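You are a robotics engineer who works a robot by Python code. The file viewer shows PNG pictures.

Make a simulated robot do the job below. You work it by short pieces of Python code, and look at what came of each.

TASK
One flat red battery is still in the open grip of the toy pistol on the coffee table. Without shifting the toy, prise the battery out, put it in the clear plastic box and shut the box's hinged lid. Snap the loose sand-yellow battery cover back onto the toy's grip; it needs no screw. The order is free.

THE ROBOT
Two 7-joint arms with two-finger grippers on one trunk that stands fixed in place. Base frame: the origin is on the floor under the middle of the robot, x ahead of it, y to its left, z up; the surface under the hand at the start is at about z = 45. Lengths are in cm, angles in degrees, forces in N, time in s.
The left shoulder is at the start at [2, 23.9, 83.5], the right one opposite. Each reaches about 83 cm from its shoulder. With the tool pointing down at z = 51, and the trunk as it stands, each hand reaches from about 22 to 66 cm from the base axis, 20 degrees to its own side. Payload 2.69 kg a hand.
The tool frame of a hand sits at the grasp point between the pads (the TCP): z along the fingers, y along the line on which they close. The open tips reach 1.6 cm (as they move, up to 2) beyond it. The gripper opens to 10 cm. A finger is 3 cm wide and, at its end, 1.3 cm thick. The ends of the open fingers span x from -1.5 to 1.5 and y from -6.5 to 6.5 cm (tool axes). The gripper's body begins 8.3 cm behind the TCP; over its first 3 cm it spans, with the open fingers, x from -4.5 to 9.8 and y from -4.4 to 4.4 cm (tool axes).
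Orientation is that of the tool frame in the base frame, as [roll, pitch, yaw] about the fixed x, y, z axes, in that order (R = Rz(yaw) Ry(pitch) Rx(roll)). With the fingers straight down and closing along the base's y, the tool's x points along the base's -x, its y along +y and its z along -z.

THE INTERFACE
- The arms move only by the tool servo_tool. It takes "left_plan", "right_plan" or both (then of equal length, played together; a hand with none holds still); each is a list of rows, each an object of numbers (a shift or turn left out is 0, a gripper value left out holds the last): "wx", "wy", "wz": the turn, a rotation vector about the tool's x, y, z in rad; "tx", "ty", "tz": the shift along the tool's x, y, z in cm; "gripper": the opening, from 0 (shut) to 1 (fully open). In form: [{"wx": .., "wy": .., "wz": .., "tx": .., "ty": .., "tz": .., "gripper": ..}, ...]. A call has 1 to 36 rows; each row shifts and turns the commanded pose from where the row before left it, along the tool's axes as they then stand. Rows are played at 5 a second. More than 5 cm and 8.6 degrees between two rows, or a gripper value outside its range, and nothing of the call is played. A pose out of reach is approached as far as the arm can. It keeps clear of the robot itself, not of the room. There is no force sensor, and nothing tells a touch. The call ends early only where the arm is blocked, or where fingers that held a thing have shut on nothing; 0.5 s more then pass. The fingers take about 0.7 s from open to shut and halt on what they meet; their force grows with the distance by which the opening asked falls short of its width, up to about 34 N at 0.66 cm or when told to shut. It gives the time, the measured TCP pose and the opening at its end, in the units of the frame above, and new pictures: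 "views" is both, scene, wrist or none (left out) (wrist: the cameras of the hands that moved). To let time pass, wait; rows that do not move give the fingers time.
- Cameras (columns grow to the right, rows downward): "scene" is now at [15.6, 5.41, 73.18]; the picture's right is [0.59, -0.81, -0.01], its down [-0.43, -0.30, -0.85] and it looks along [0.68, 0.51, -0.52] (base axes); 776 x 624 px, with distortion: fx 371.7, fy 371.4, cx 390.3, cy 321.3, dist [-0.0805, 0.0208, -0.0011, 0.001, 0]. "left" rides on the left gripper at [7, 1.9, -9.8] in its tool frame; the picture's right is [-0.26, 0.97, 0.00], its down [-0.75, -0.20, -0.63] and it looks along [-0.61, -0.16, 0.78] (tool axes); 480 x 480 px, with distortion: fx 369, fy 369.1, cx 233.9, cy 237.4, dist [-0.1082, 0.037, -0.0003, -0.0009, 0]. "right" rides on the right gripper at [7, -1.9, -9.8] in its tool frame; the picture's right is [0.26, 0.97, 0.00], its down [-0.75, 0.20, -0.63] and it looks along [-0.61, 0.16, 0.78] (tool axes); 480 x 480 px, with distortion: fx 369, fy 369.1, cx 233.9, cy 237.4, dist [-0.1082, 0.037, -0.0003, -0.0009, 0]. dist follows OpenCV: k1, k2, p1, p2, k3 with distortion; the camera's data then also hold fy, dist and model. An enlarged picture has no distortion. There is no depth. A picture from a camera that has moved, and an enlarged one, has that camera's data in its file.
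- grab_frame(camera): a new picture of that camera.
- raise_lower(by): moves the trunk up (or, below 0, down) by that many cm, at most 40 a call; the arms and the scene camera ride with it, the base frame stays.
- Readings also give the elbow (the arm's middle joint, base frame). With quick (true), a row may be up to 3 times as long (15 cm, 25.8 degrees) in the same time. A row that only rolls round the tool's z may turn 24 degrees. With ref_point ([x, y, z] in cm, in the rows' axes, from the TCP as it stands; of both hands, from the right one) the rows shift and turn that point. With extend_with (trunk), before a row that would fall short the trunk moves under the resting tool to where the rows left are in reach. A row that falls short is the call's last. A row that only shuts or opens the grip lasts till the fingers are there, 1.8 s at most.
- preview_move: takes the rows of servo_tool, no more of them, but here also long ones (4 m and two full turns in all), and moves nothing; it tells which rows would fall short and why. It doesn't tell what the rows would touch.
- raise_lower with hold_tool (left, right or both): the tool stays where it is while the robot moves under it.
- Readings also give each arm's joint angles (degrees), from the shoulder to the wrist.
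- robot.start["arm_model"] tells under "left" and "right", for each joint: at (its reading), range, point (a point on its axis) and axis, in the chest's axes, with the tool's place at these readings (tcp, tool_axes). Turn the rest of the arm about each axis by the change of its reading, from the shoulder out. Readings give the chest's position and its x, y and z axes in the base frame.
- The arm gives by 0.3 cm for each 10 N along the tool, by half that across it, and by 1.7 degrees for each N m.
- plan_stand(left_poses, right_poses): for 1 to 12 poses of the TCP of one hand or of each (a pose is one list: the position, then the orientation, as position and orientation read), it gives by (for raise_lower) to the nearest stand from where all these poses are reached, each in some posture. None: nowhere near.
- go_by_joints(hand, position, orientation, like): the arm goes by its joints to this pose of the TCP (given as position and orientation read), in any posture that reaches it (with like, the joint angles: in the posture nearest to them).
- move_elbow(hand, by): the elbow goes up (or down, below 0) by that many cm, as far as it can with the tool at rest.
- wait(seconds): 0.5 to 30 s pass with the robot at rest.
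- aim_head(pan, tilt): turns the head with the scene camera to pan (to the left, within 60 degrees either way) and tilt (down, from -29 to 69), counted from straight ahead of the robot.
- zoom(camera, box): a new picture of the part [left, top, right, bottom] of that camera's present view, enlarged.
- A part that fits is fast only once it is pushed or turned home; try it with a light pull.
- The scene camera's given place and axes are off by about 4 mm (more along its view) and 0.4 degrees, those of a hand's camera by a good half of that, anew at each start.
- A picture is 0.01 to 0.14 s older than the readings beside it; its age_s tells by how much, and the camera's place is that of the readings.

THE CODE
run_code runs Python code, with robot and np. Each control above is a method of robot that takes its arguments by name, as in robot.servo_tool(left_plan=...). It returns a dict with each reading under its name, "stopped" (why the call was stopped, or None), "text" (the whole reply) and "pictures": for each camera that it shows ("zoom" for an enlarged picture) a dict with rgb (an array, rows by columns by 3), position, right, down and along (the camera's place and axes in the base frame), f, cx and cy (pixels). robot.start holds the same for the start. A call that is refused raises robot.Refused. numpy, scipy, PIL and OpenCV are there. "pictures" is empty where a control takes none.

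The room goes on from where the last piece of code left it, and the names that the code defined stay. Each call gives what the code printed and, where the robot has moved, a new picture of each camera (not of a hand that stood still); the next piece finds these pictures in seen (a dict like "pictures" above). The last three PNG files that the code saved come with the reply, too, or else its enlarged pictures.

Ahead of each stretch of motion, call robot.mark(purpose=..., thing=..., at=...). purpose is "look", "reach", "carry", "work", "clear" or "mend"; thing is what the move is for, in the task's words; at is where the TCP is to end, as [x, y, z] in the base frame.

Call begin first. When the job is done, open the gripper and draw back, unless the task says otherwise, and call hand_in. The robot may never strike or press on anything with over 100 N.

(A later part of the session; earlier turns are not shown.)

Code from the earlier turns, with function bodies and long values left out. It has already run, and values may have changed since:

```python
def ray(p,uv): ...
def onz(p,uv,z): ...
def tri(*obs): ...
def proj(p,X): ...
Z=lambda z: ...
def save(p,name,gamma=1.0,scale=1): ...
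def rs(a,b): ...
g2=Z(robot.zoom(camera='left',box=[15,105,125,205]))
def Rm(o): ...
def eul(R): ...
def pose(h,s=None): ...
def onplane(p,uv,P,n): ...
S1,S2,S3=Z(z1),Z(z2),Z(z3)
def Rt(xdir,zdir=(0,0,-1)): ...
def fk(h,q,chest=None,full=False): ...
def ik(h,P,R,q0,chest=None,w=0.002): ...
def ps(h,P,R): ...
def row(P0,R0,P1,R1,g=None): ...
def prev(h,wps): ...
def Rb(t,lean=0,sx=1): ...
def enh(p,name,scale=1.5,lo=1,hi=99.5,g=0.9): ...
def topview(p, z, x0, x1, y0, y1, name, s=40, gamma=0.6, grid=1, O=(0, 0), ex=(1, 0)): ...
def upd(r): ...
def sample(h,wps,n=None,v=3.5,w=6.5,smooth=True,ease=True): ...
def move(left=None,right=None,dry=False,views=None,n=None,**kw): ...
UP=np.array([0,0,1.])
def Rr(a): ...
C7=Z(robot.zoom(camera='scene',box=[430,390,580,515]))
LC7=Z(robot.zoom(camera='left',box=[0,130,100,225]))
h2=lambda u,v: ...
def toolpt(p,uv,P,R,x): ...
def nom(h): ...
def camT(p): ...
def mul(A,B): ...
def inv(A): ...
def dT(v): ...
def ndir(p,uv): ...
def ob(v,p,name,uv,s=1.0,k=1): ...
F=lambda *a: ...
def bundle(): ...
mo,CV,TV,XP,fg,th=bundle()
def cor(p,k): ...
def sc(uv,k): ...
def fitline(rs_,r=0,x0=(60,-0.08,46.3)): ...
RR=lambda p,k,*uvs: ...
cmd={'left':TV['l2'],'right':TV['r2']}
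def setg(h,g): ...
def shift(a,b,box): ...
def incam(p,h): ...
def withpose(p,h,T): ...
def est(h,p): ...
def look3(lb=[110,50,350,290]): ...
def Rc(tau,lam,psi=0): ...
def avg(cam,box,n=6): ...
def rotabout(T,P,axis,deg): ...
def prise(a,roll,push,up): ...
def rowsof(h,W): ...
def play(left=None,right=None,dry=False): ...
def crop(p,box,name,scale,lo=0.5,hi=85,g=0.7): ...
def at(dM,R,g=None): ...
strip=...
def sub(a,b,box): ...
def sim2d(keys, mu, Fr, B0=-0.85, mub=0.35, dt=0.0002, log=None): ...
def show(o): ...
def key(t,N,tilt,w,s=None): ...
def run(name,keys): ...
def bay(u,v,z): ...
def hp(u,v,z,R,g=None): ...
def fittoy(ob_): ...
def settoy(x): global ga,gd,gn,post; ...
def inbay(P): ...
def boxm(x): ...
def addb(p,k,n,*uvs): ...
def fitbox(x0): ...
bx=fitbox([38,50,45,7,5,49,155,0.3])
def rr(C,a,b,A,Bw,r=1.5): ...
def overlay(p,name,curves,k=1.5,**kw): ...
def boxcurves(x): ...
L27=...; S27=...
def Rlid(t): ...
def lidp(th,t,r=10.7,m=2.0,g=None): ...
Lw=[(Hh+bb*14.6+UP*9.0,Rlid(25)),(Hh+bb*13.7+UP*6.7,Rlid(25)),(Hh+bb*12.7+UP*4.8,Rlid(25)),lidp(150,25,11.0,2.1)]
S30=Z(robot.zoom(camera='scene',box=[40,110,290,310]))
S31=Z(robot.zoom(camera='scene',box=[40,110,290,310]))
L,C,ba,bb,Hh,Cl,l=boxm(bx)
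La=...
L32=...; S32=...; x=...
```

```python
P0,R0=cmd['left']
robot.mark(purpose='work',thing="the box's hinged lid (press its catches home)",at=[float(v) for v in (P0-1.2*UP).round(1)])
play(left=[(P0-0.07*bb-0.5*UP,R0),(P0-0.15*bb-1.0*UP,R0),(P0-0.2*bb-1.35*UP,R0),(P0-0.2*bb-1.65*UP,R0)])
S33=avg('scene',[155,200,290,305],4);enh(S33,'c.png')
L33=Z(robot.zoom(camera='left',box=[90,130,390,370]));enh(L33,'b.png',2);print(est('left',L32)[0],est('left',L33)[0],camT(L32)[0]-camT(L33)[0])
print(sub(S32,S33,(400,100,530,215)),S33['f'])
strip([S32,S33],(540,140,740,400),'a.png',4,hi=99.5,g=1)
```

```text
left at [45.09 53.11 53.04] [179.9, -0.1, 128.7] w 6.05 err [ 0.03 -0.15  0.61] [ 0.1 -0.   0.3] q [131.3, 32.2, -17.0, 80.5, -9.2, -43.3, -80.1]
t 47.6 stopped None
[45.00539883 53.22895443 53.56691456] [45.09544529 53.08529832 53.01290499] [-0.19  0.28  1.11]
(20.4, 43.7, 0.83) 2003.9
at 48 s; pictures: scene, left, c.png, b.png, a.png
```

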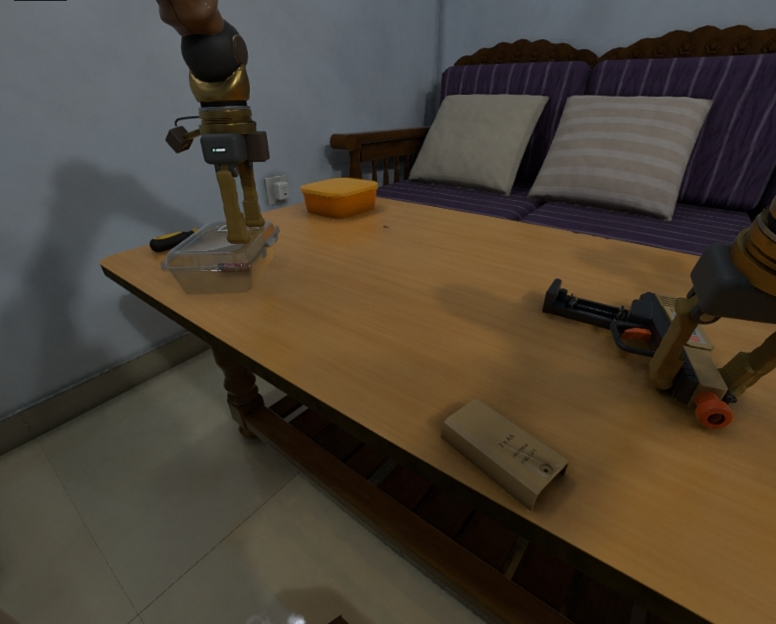

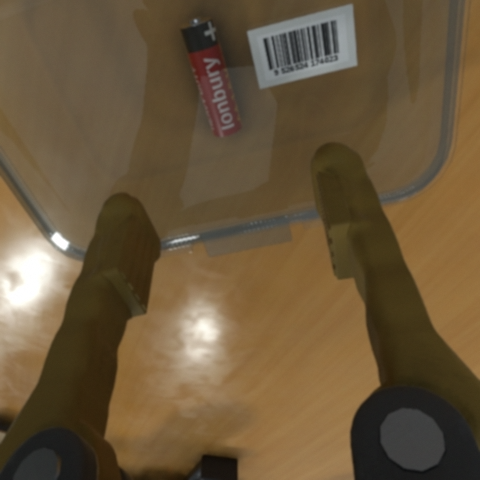

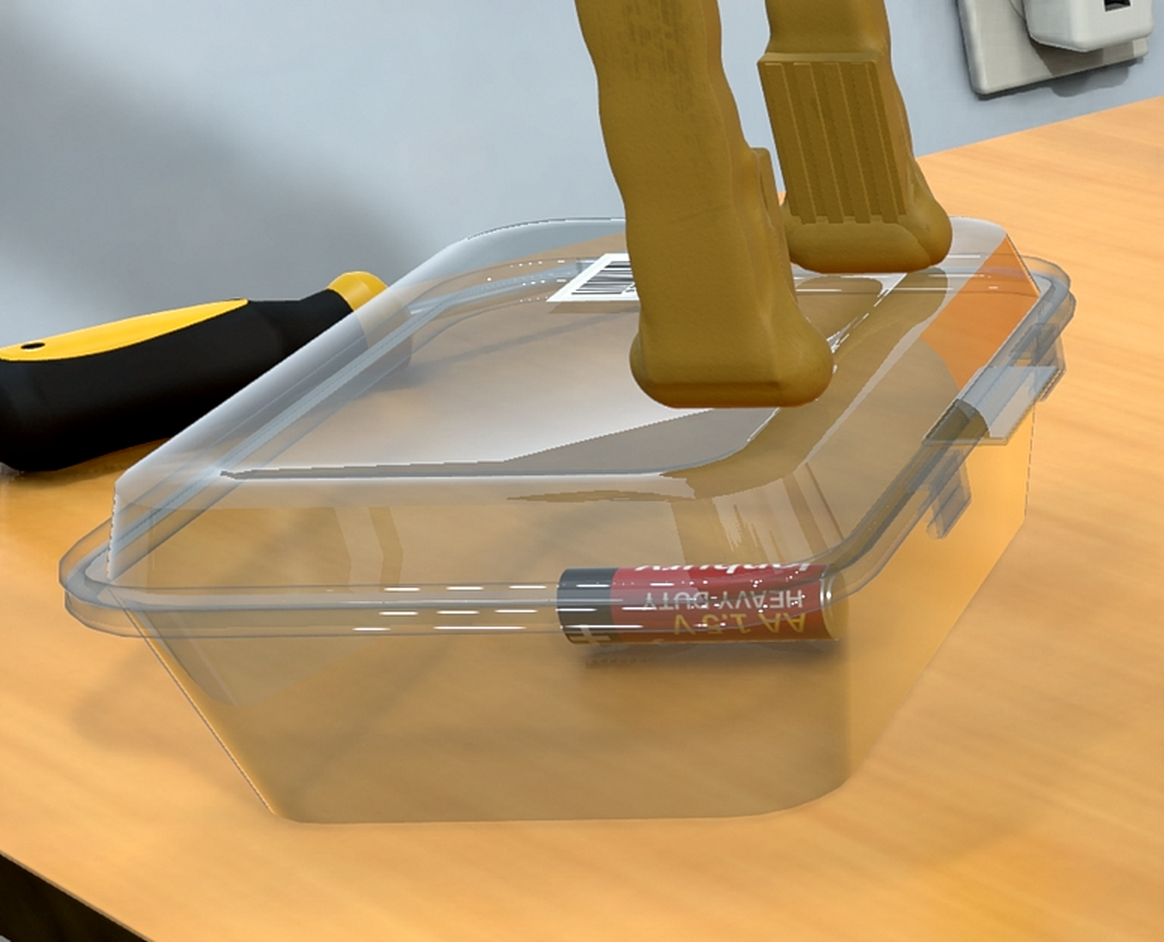

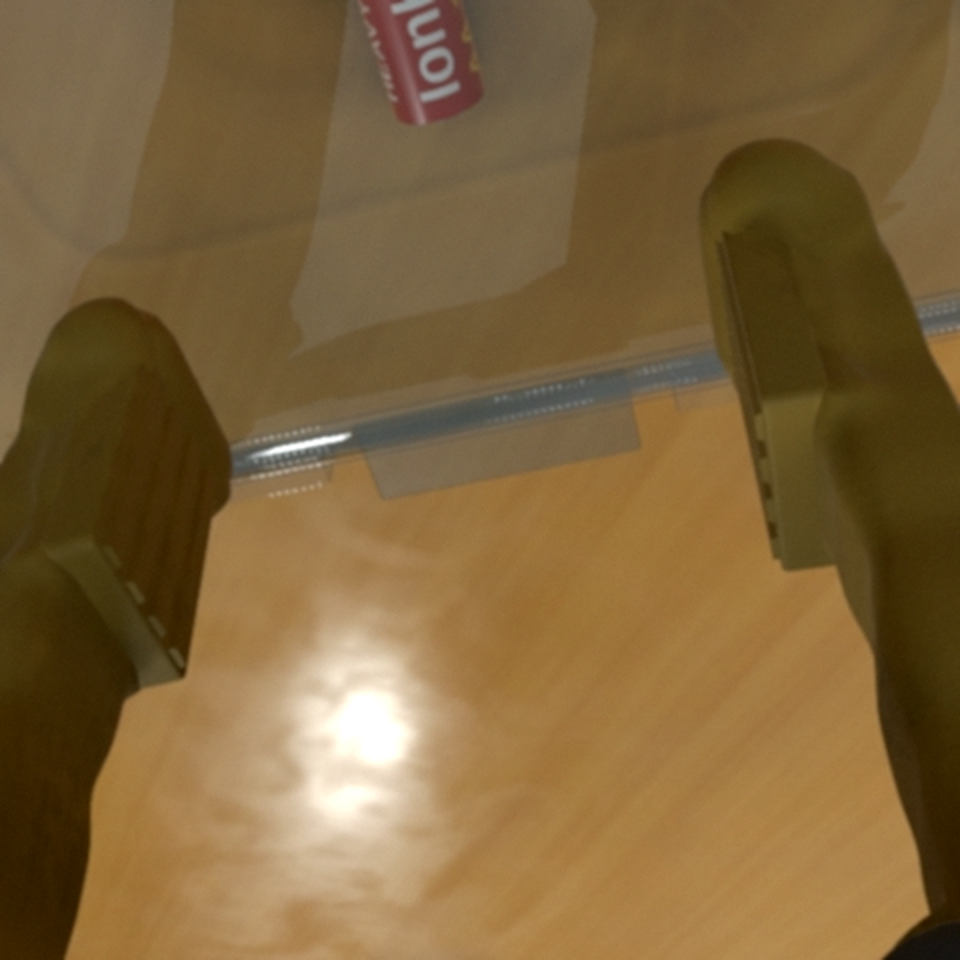

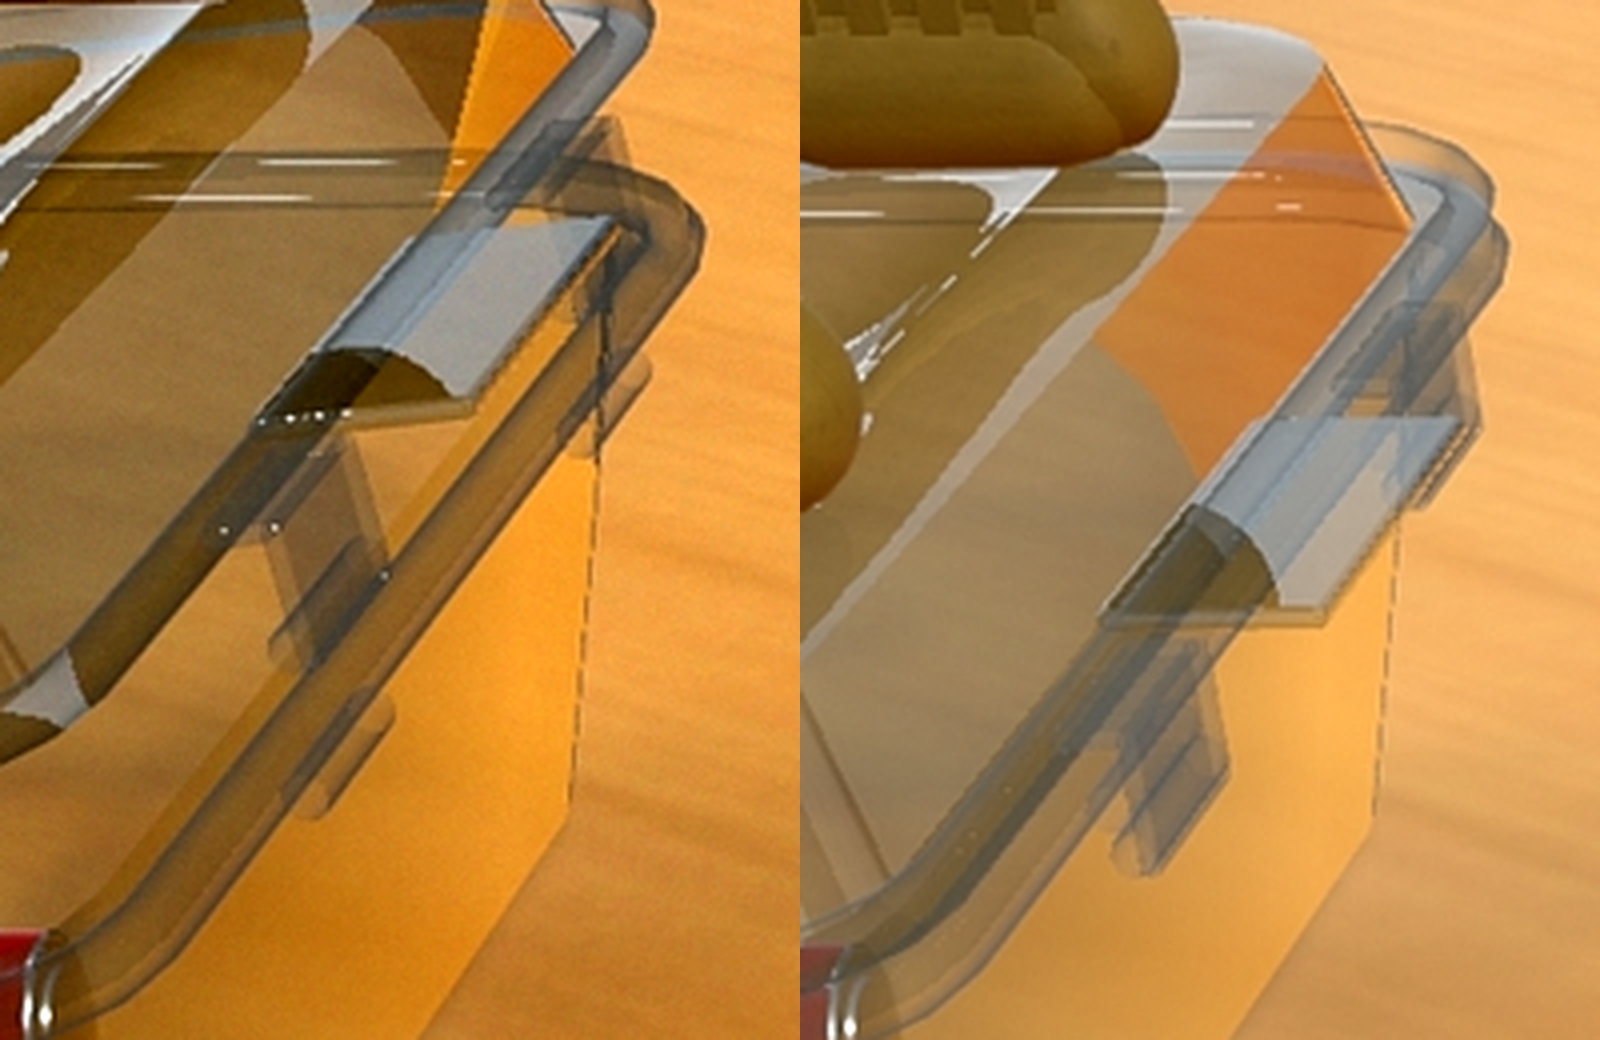

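```python
cC7,cLC7,cS2,cg2=cor(C7,'s1'),cor(LC7,'l1'),cor(S2,'s0'),cor(g2,'l0')
cd=XP['c_n-']-XP['c_n+'];cd[2]=0;clen=np.linalg.norm(cd);cd/=clen;cn=np.cross(UP,cd);print(clen,np.degrees(np.arctan2(cd[1],cd[0])),cn)
Bc_=np.stack([cn,cd,UP],1)
print('end profile',[((onplane(cC7,uv,XP['c_n-'],cd)-XP['c_n-'])@Bc_).round(2)[[0,2]] for uv in[(514,604),(526,555),(541,527),(565,497),(683,374),(697,361),(693,380),(672,431)]])
print('far bottom',((onz(cg2,h2(787,580),45.13)-XP['c_n-'])@Bc_).round(2),((onz(cLC7,(438,295),45.13)-XP['c_n-'])@Bc_).round(2))
print('hole',((tri((cS2,(527,388)),(cC7,(582,404)),(cg2,h2(201,517)),(cLC7,(79,265)))[0]-XP['c_n-'])@Bc_).round(2))
Cc=(XP['c_n-']+XP['c_n+'])/2+cn*2.08;print(Cc)
Rcov=Rt(cd);Pc=np.r_[Cc[:2],47.3]
print(ps('left',Pc,Rcov))
cmdl=cmd['left']
def yawR(a): return Rt([np.cos(np.radians(a)),np.sin(np.radians(a)),0])
Lw=[(P0+[0,-0.5,1.8],R0),([42.5,42,58],yawR(155)),([36,13,55.5],yawR(248)),(Pc+5*UP,Rcov),(Pc,Rcov)]
move(left=Lw,dry=True,v=3.6,w=7)
crop(C7,(480,330,740,620),'a.png',4,hi=99.9,g=1)
```

```text
8.114276758597319 -103.80195346017858 [ 0.97112615 -0.23856657  0.        ]
end profile [array([ 0.01, -0.  ]), array([-0.17,  1.28]), array([0.02, 1.68]), array([0.54, 1.81]), array([3.63, 1.64]), array([4.06, 1.56]), array([4.23, 1.  ]), array([ 4.18, -0.11])]
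far bottom [ 4.07 -8.15  0.01] [ 4.05 -8.14  0.01]
hole [ 2.08 -0.63  1.68]
[34.99991438  9.48243086 45.12896542]
by: 0.0
21 rows: every row is in reach
at 48 s; pictures: scene, a.png
```

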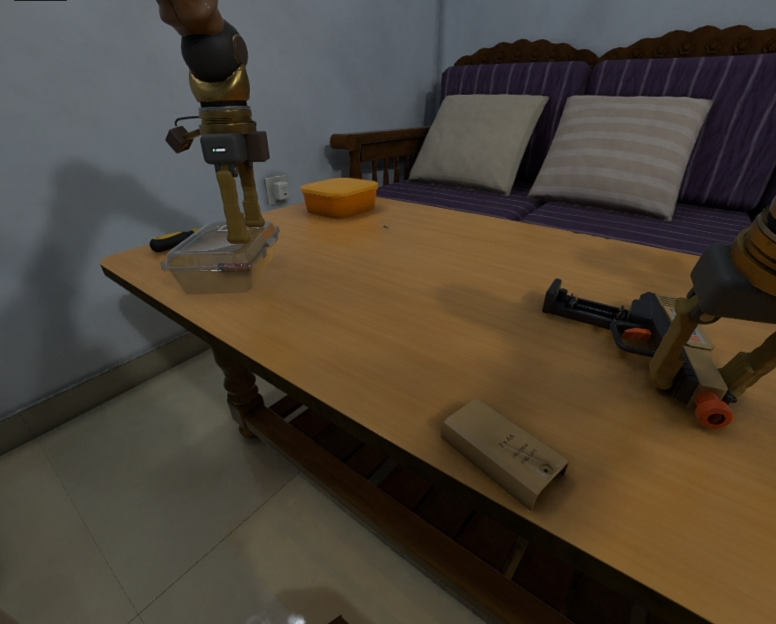

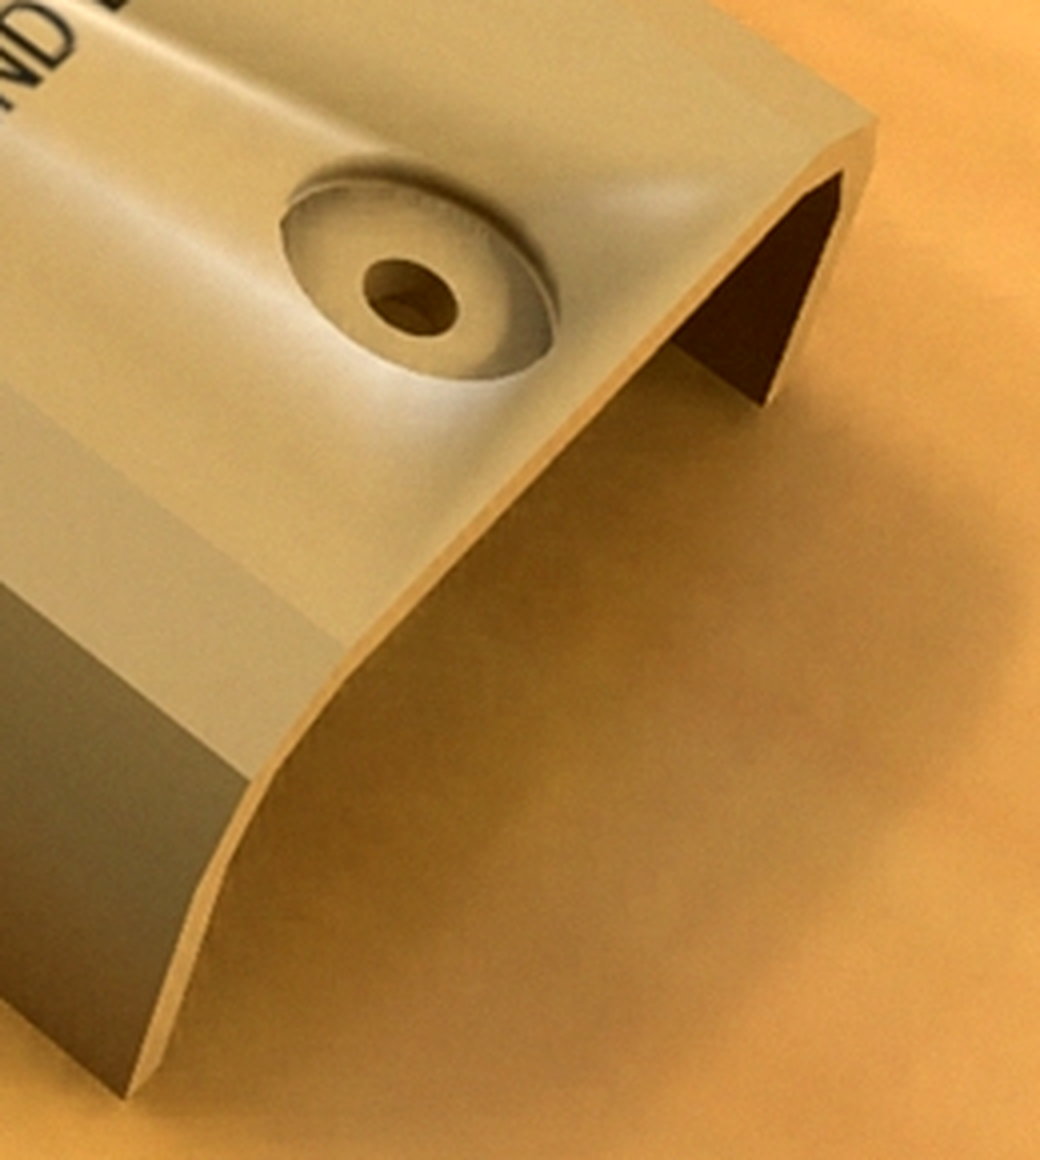

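```python
robot.mark(purpose='clear',thing="the box's hinged lid",at=[float(v) for v in (P0+[0,-0.5,1.8]).round(1)])
play(left=[(P0-0.2*bb-0.6*UP,R0),(P0+[0,-0.6,1.6],yawR(131))])
S34=avg('scene',[155,200,290,305],4);d1=sub(S33,S34,(605,265,690,365));d0=sub(S33,S34,(640,10,760,60));print(d1,d0)
strip([S33,S34],(540,140,740,400),'a.png',4,hi=99.5,g=1)
if abs(d1[1]-d0[1])<5:
    robot.mark(purpose='reach',thing='sand-yellow battery cover',at=[float(v) for v in Pc.round(1)])
    Lw=[([42.8,42,57.5],yawR(158)),([35.8,12.5,54.8],yawR(250)),(Pc+3.5*UP,Rcov,0.55)]
    if 'every' in move(left=Lw,dry=True,v=3.6,w=7):
        move(left=Lw,v=3.6,w=7)
        L35=Z(robot.zoom(camera='left',box=[110,20,370,280]));TL=est('left',L35);save(L35,'b.png',0.7,2)
        topview(withpose(L35,'left',TL),46.67,-5.5,5.5,-4,4,'c.png',s=90,O=Cc[:2],ex=cd)
```

```text
left at [44.91 52.6  55.6 ] [179.9, -0.1, 131.3] w 6.05 err [-0.03 -0.21 -0.08] [ 0.1 -0.   0.3] q [135.5, 30.4, -18.9, 82.4, -8.7, -45.2, -77.4]
t 48.6 stopped None
(-0.9, -2.7, 0.85) (-0.5, -3.2, 0.99)
19 rows: every row is in reach
left at [35.14  9.3  50.59] [-179.9, 0.3, -103.7] w 5.51 err [ 0.14 -0.18 -0.21] [ 0.3 -0.2  0.1] q [137.8, -11.0, 21.8, 121.1, -27.1, -16.7, 125.7]
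t 54.3 stopped None chest [1.3, 0.09, 77.97]
at 54 s; pictures: scene, left, a.png, b.png, c.png
```

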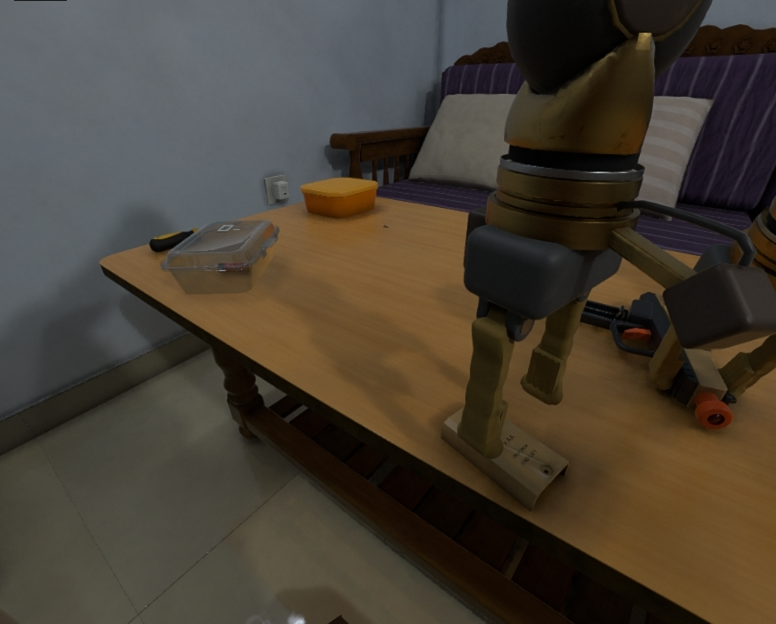

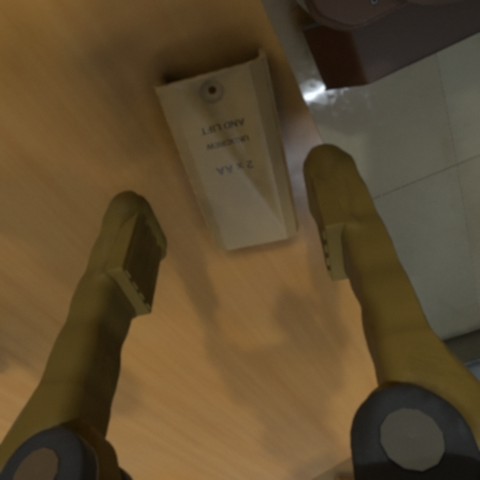

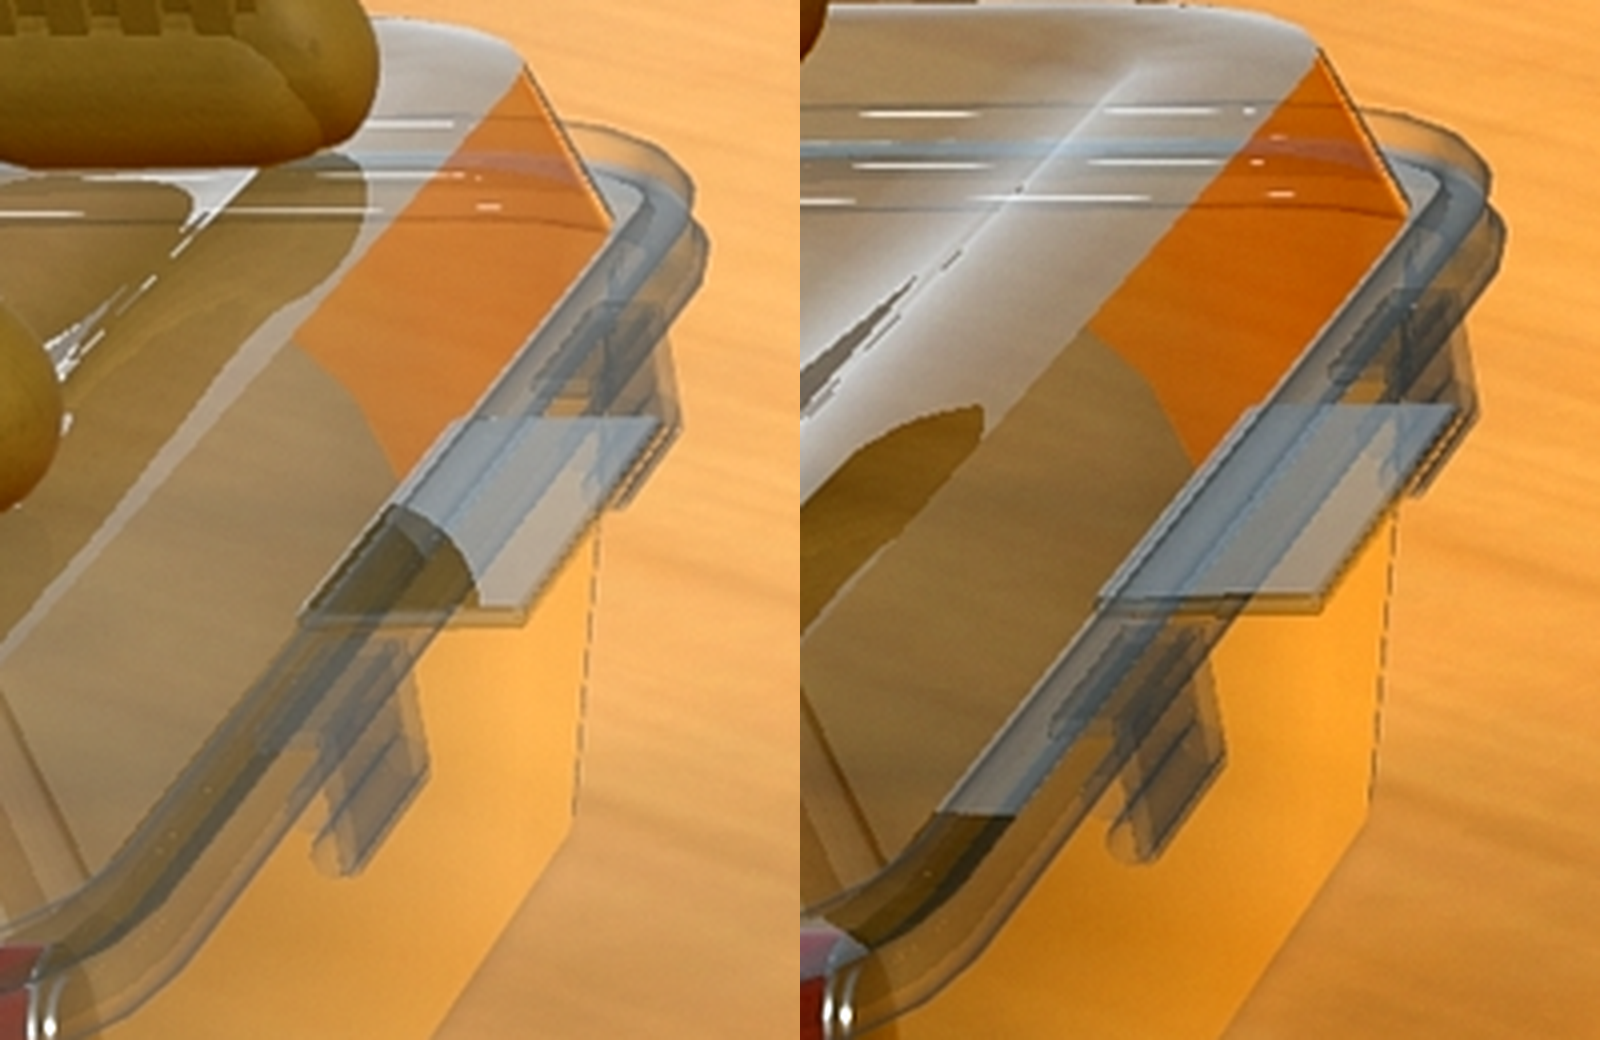

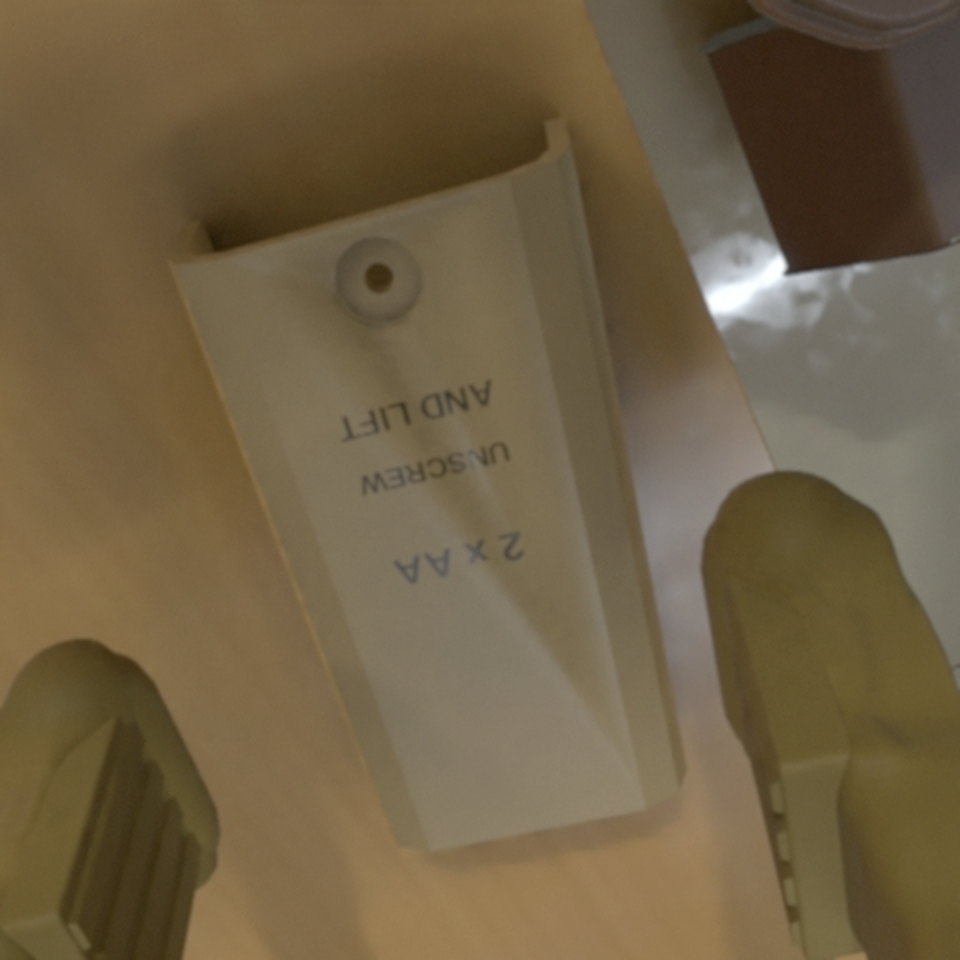

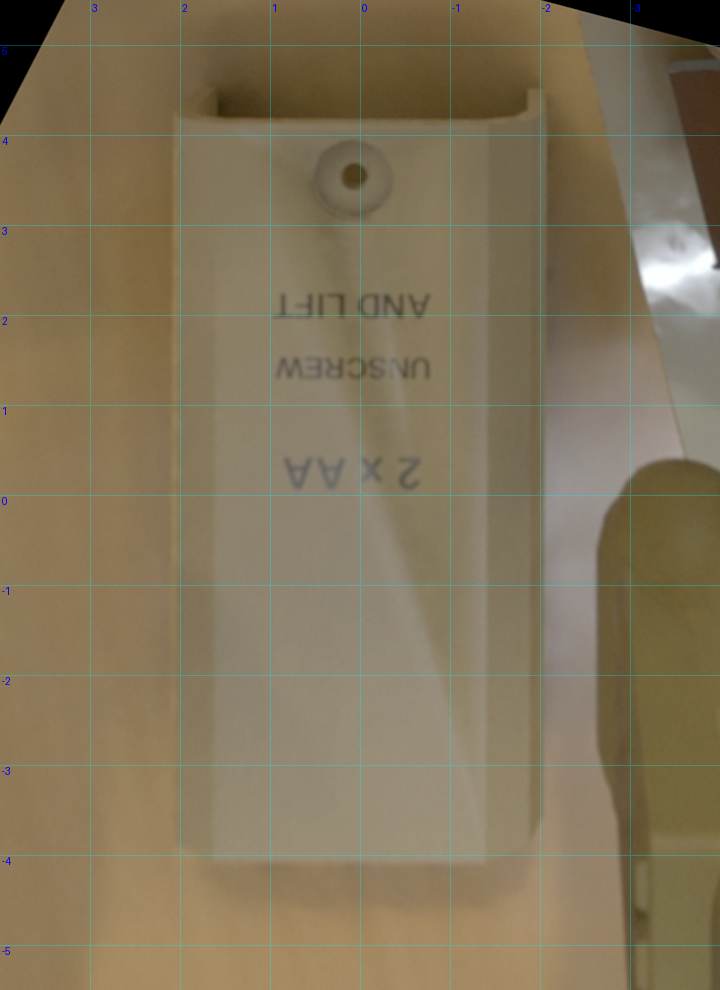

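```python
cmd['left']=TL;cL35=withpose(L35,'left',TL)
Pc2=Pc+0.15*cd+0.05*cn;Pc2[2]=47.3
play(left=[(Pc2+2.4*UP,Rcov),(Pc2+1.2*UP,Rcov,0.5),(Pc2+0.4*UP,Rcov),(Pc2,Rcov)])
setg('left',0.34)
L36=Z(robot.zoom(camera='left',box=[100,30,380,310]));TL=est('left',L36);save(L36,'b.png',0.7,2)
S36=Z(robot.zoom(camera='scene',box=[425,390,585,520]));save(S36,'a.png',0.6,1.5);print(TL[0])
```

```text
left at [34.98  9.32 47.22] [179.7, -0.2, -103.7] w 5.05 err [-0.03 -0.   -0.08] [-0.1  0.3  0.1] q [132.4, -13.9, 19.1, 119.9, -26.9, -11.7, 125.6]
t 55.5 stopped None
left [34.99, 9.37, 47.32] [179.6, -0.1, -103.7] w 4.3 None t 56.9
[34.9509715   9.38175731 47.30039056]
at 57 s; pictures: scene, left, b.png, a.png
```

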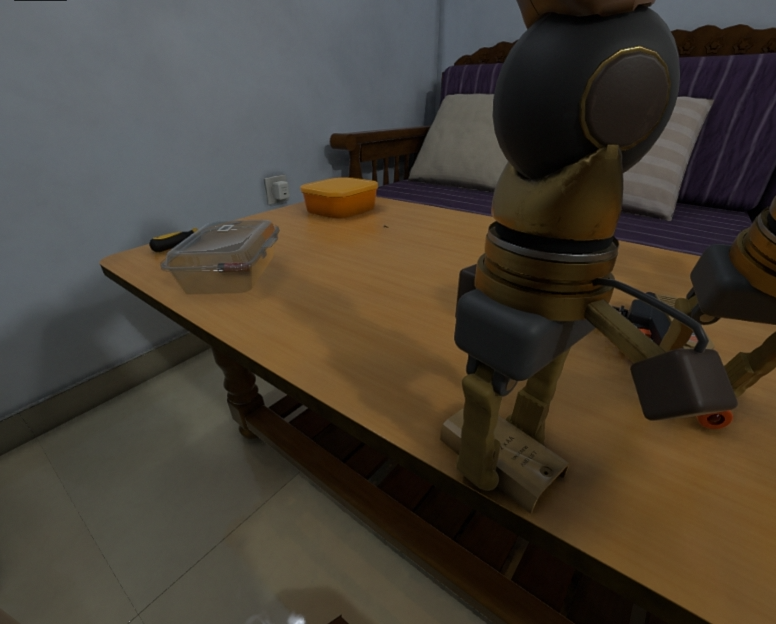

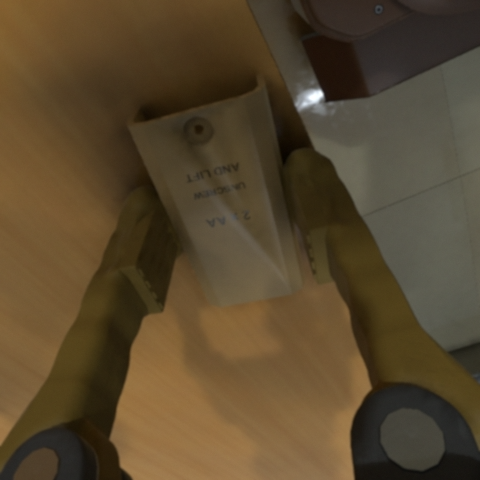

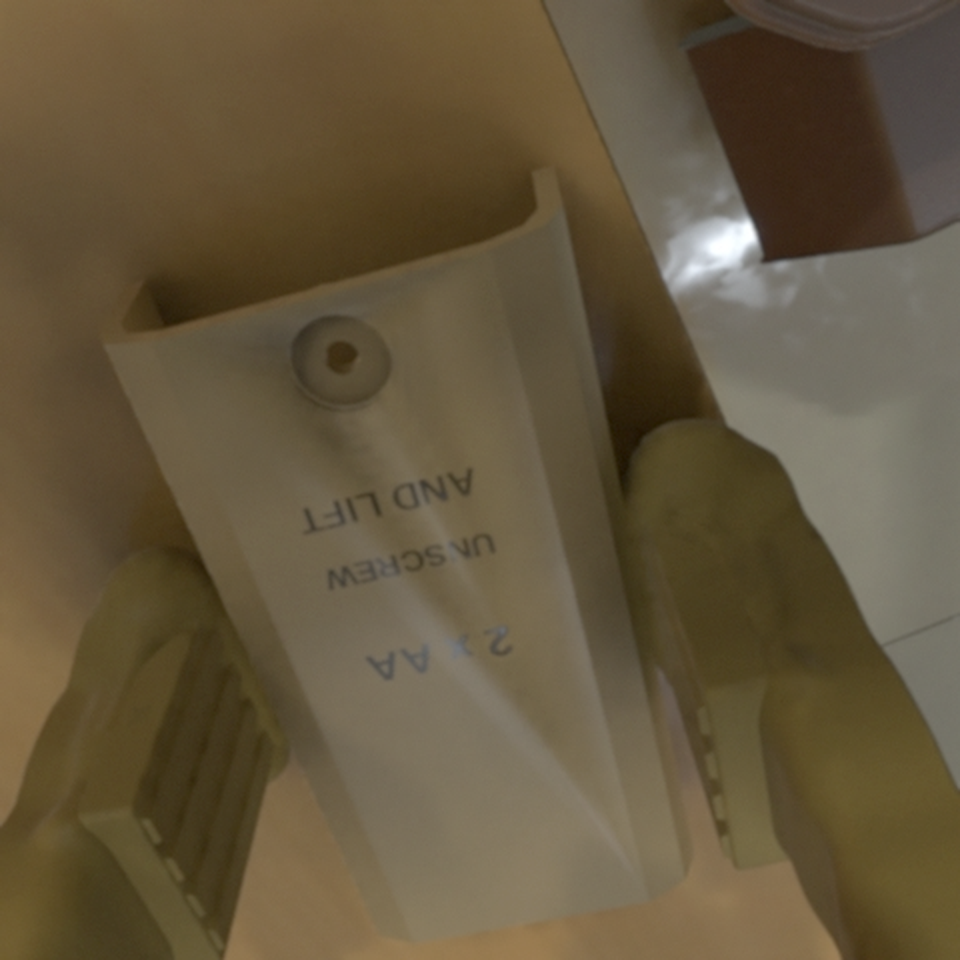

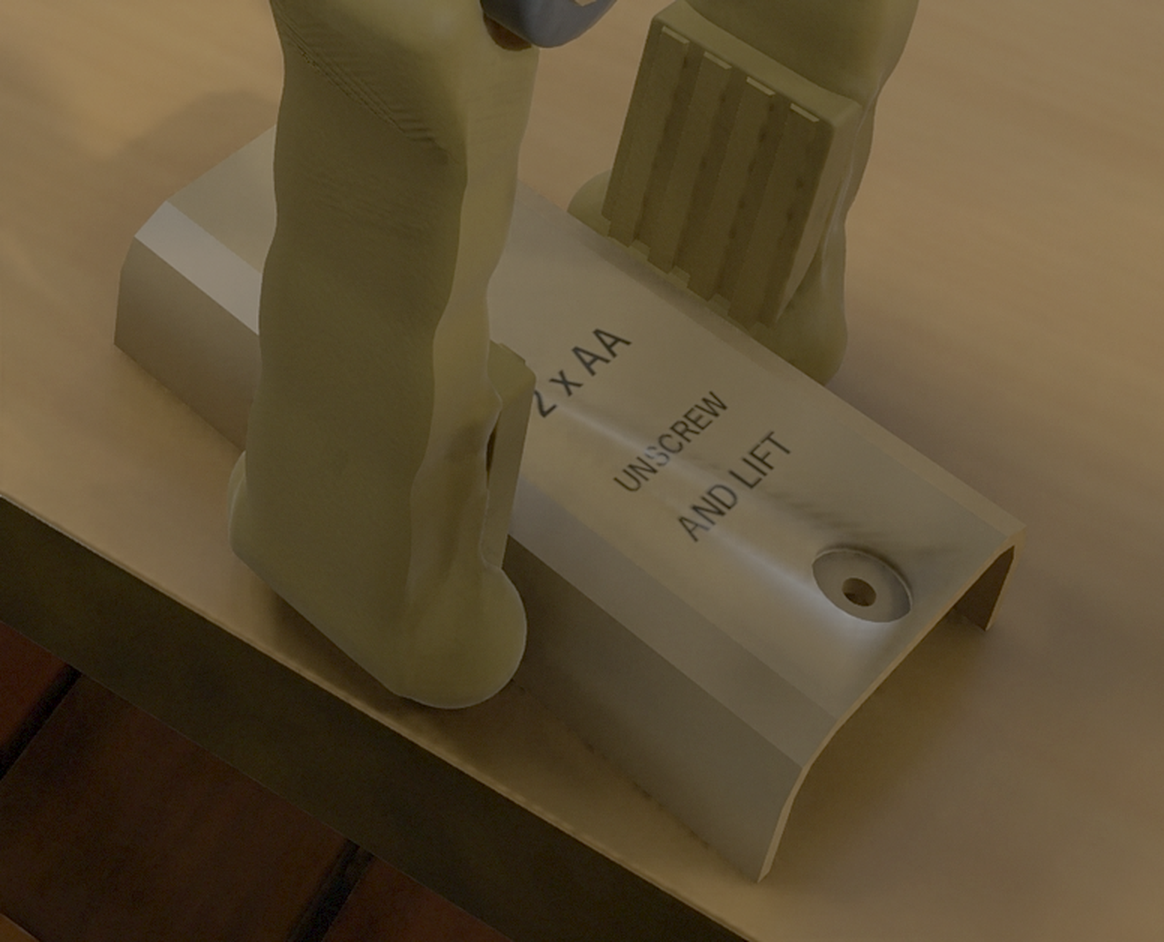

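```python
c=cor(L27,'left');x=fittoy([(c,'minus',h2(677,138)),(c,'rect',h2(707,83)),(c,'rectn',h2(633,102)),(cor(S27,'s2'),'post',sc((297,375),1.5))])
print([onz(c,h2(*uv),46.2).round(2) for uv in[(793,10),(848,495),(355,10),(435,272)]])
T36=TL;c36=withpose(L36,'left',T36)
print('hole in tool',(TL[1].T@(onz(c36,h2(342,357),46.81)-TL[0])).round(2))
settoy([60.72,12.38,0,3.5])
Rset=Rc(0,0);Pset=bay(0,-3.43,48.38)
robot.mark(purpose='carry',thing="sand-yellow battery cover (to the toy's grip)",at=[float(v) for v in Pset.round(1)])
Lw=[(Pc2+[0.2,0.3,2.5],yawR(253)),([43,14.5,53.5],yawR(185)),([57,11.5,52.8],yawR(103)),(Pset+2.7*UP,Rset)]
if 'every' in move(left=Lw,dry=True,v=2.5,w=7):
    move(left=Lw,v=2.5,w=7)
    def look4():
        S=Z(robot.zoom(camera='scene',box=[535,250,665,350]));L=Z(robot.zoom(camera='left',box=[100,30,380,310]));L2=Z(robot.zoom(camera='left',box=[160,260,320,400]));R=Z(robot.zoom(camera='right',box=[225,285,345,405]))
        save(S,'a.png',0.55,1.5);save(R,'c.png',0.55,2)
        save(dict(rgb=np.hstack([L['rgb'],L2['rgb']])),'b.png',0.55,2);return S,L,L2,R
    S37,L37,L37b,R37=look4();TL=est('left',L37);print(TL[0].round(2),eul(TL[1]).round(1))
```

```text
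toy [60.94 12.41 -0.02  0.93] [-0.1 -0.   0.4  0.  -0.1  0.3 -0.8  0.2]
[array([63.01, 11.1 , 46.2 ]), array([63.31,  5.13, 46.2 ]), array([58.74, 12.09, 46.2 ]), array([58.91,  9.31, 46.2 ])]
hole in tool [3.48 0.03 0.49]
25 rows: every row is in reach
left at [60.9   8.94 50.92] [-179.9, -0.2, 93.5] w 4.3 err [-0.03 -0.02 -0.16] [0.2 0.1 0. ] q [97.3, 2.0, 52.7, 43.2, -57.2, -71.0, -53.1]
t 62.5 stopped None chest [1.31, 0.09, 77.99]
[60.95  8.94 50.96] [-179.8   -0.2   93.5]
at 63 s; pictures: scene, left, a.png, c.png, b.png
```

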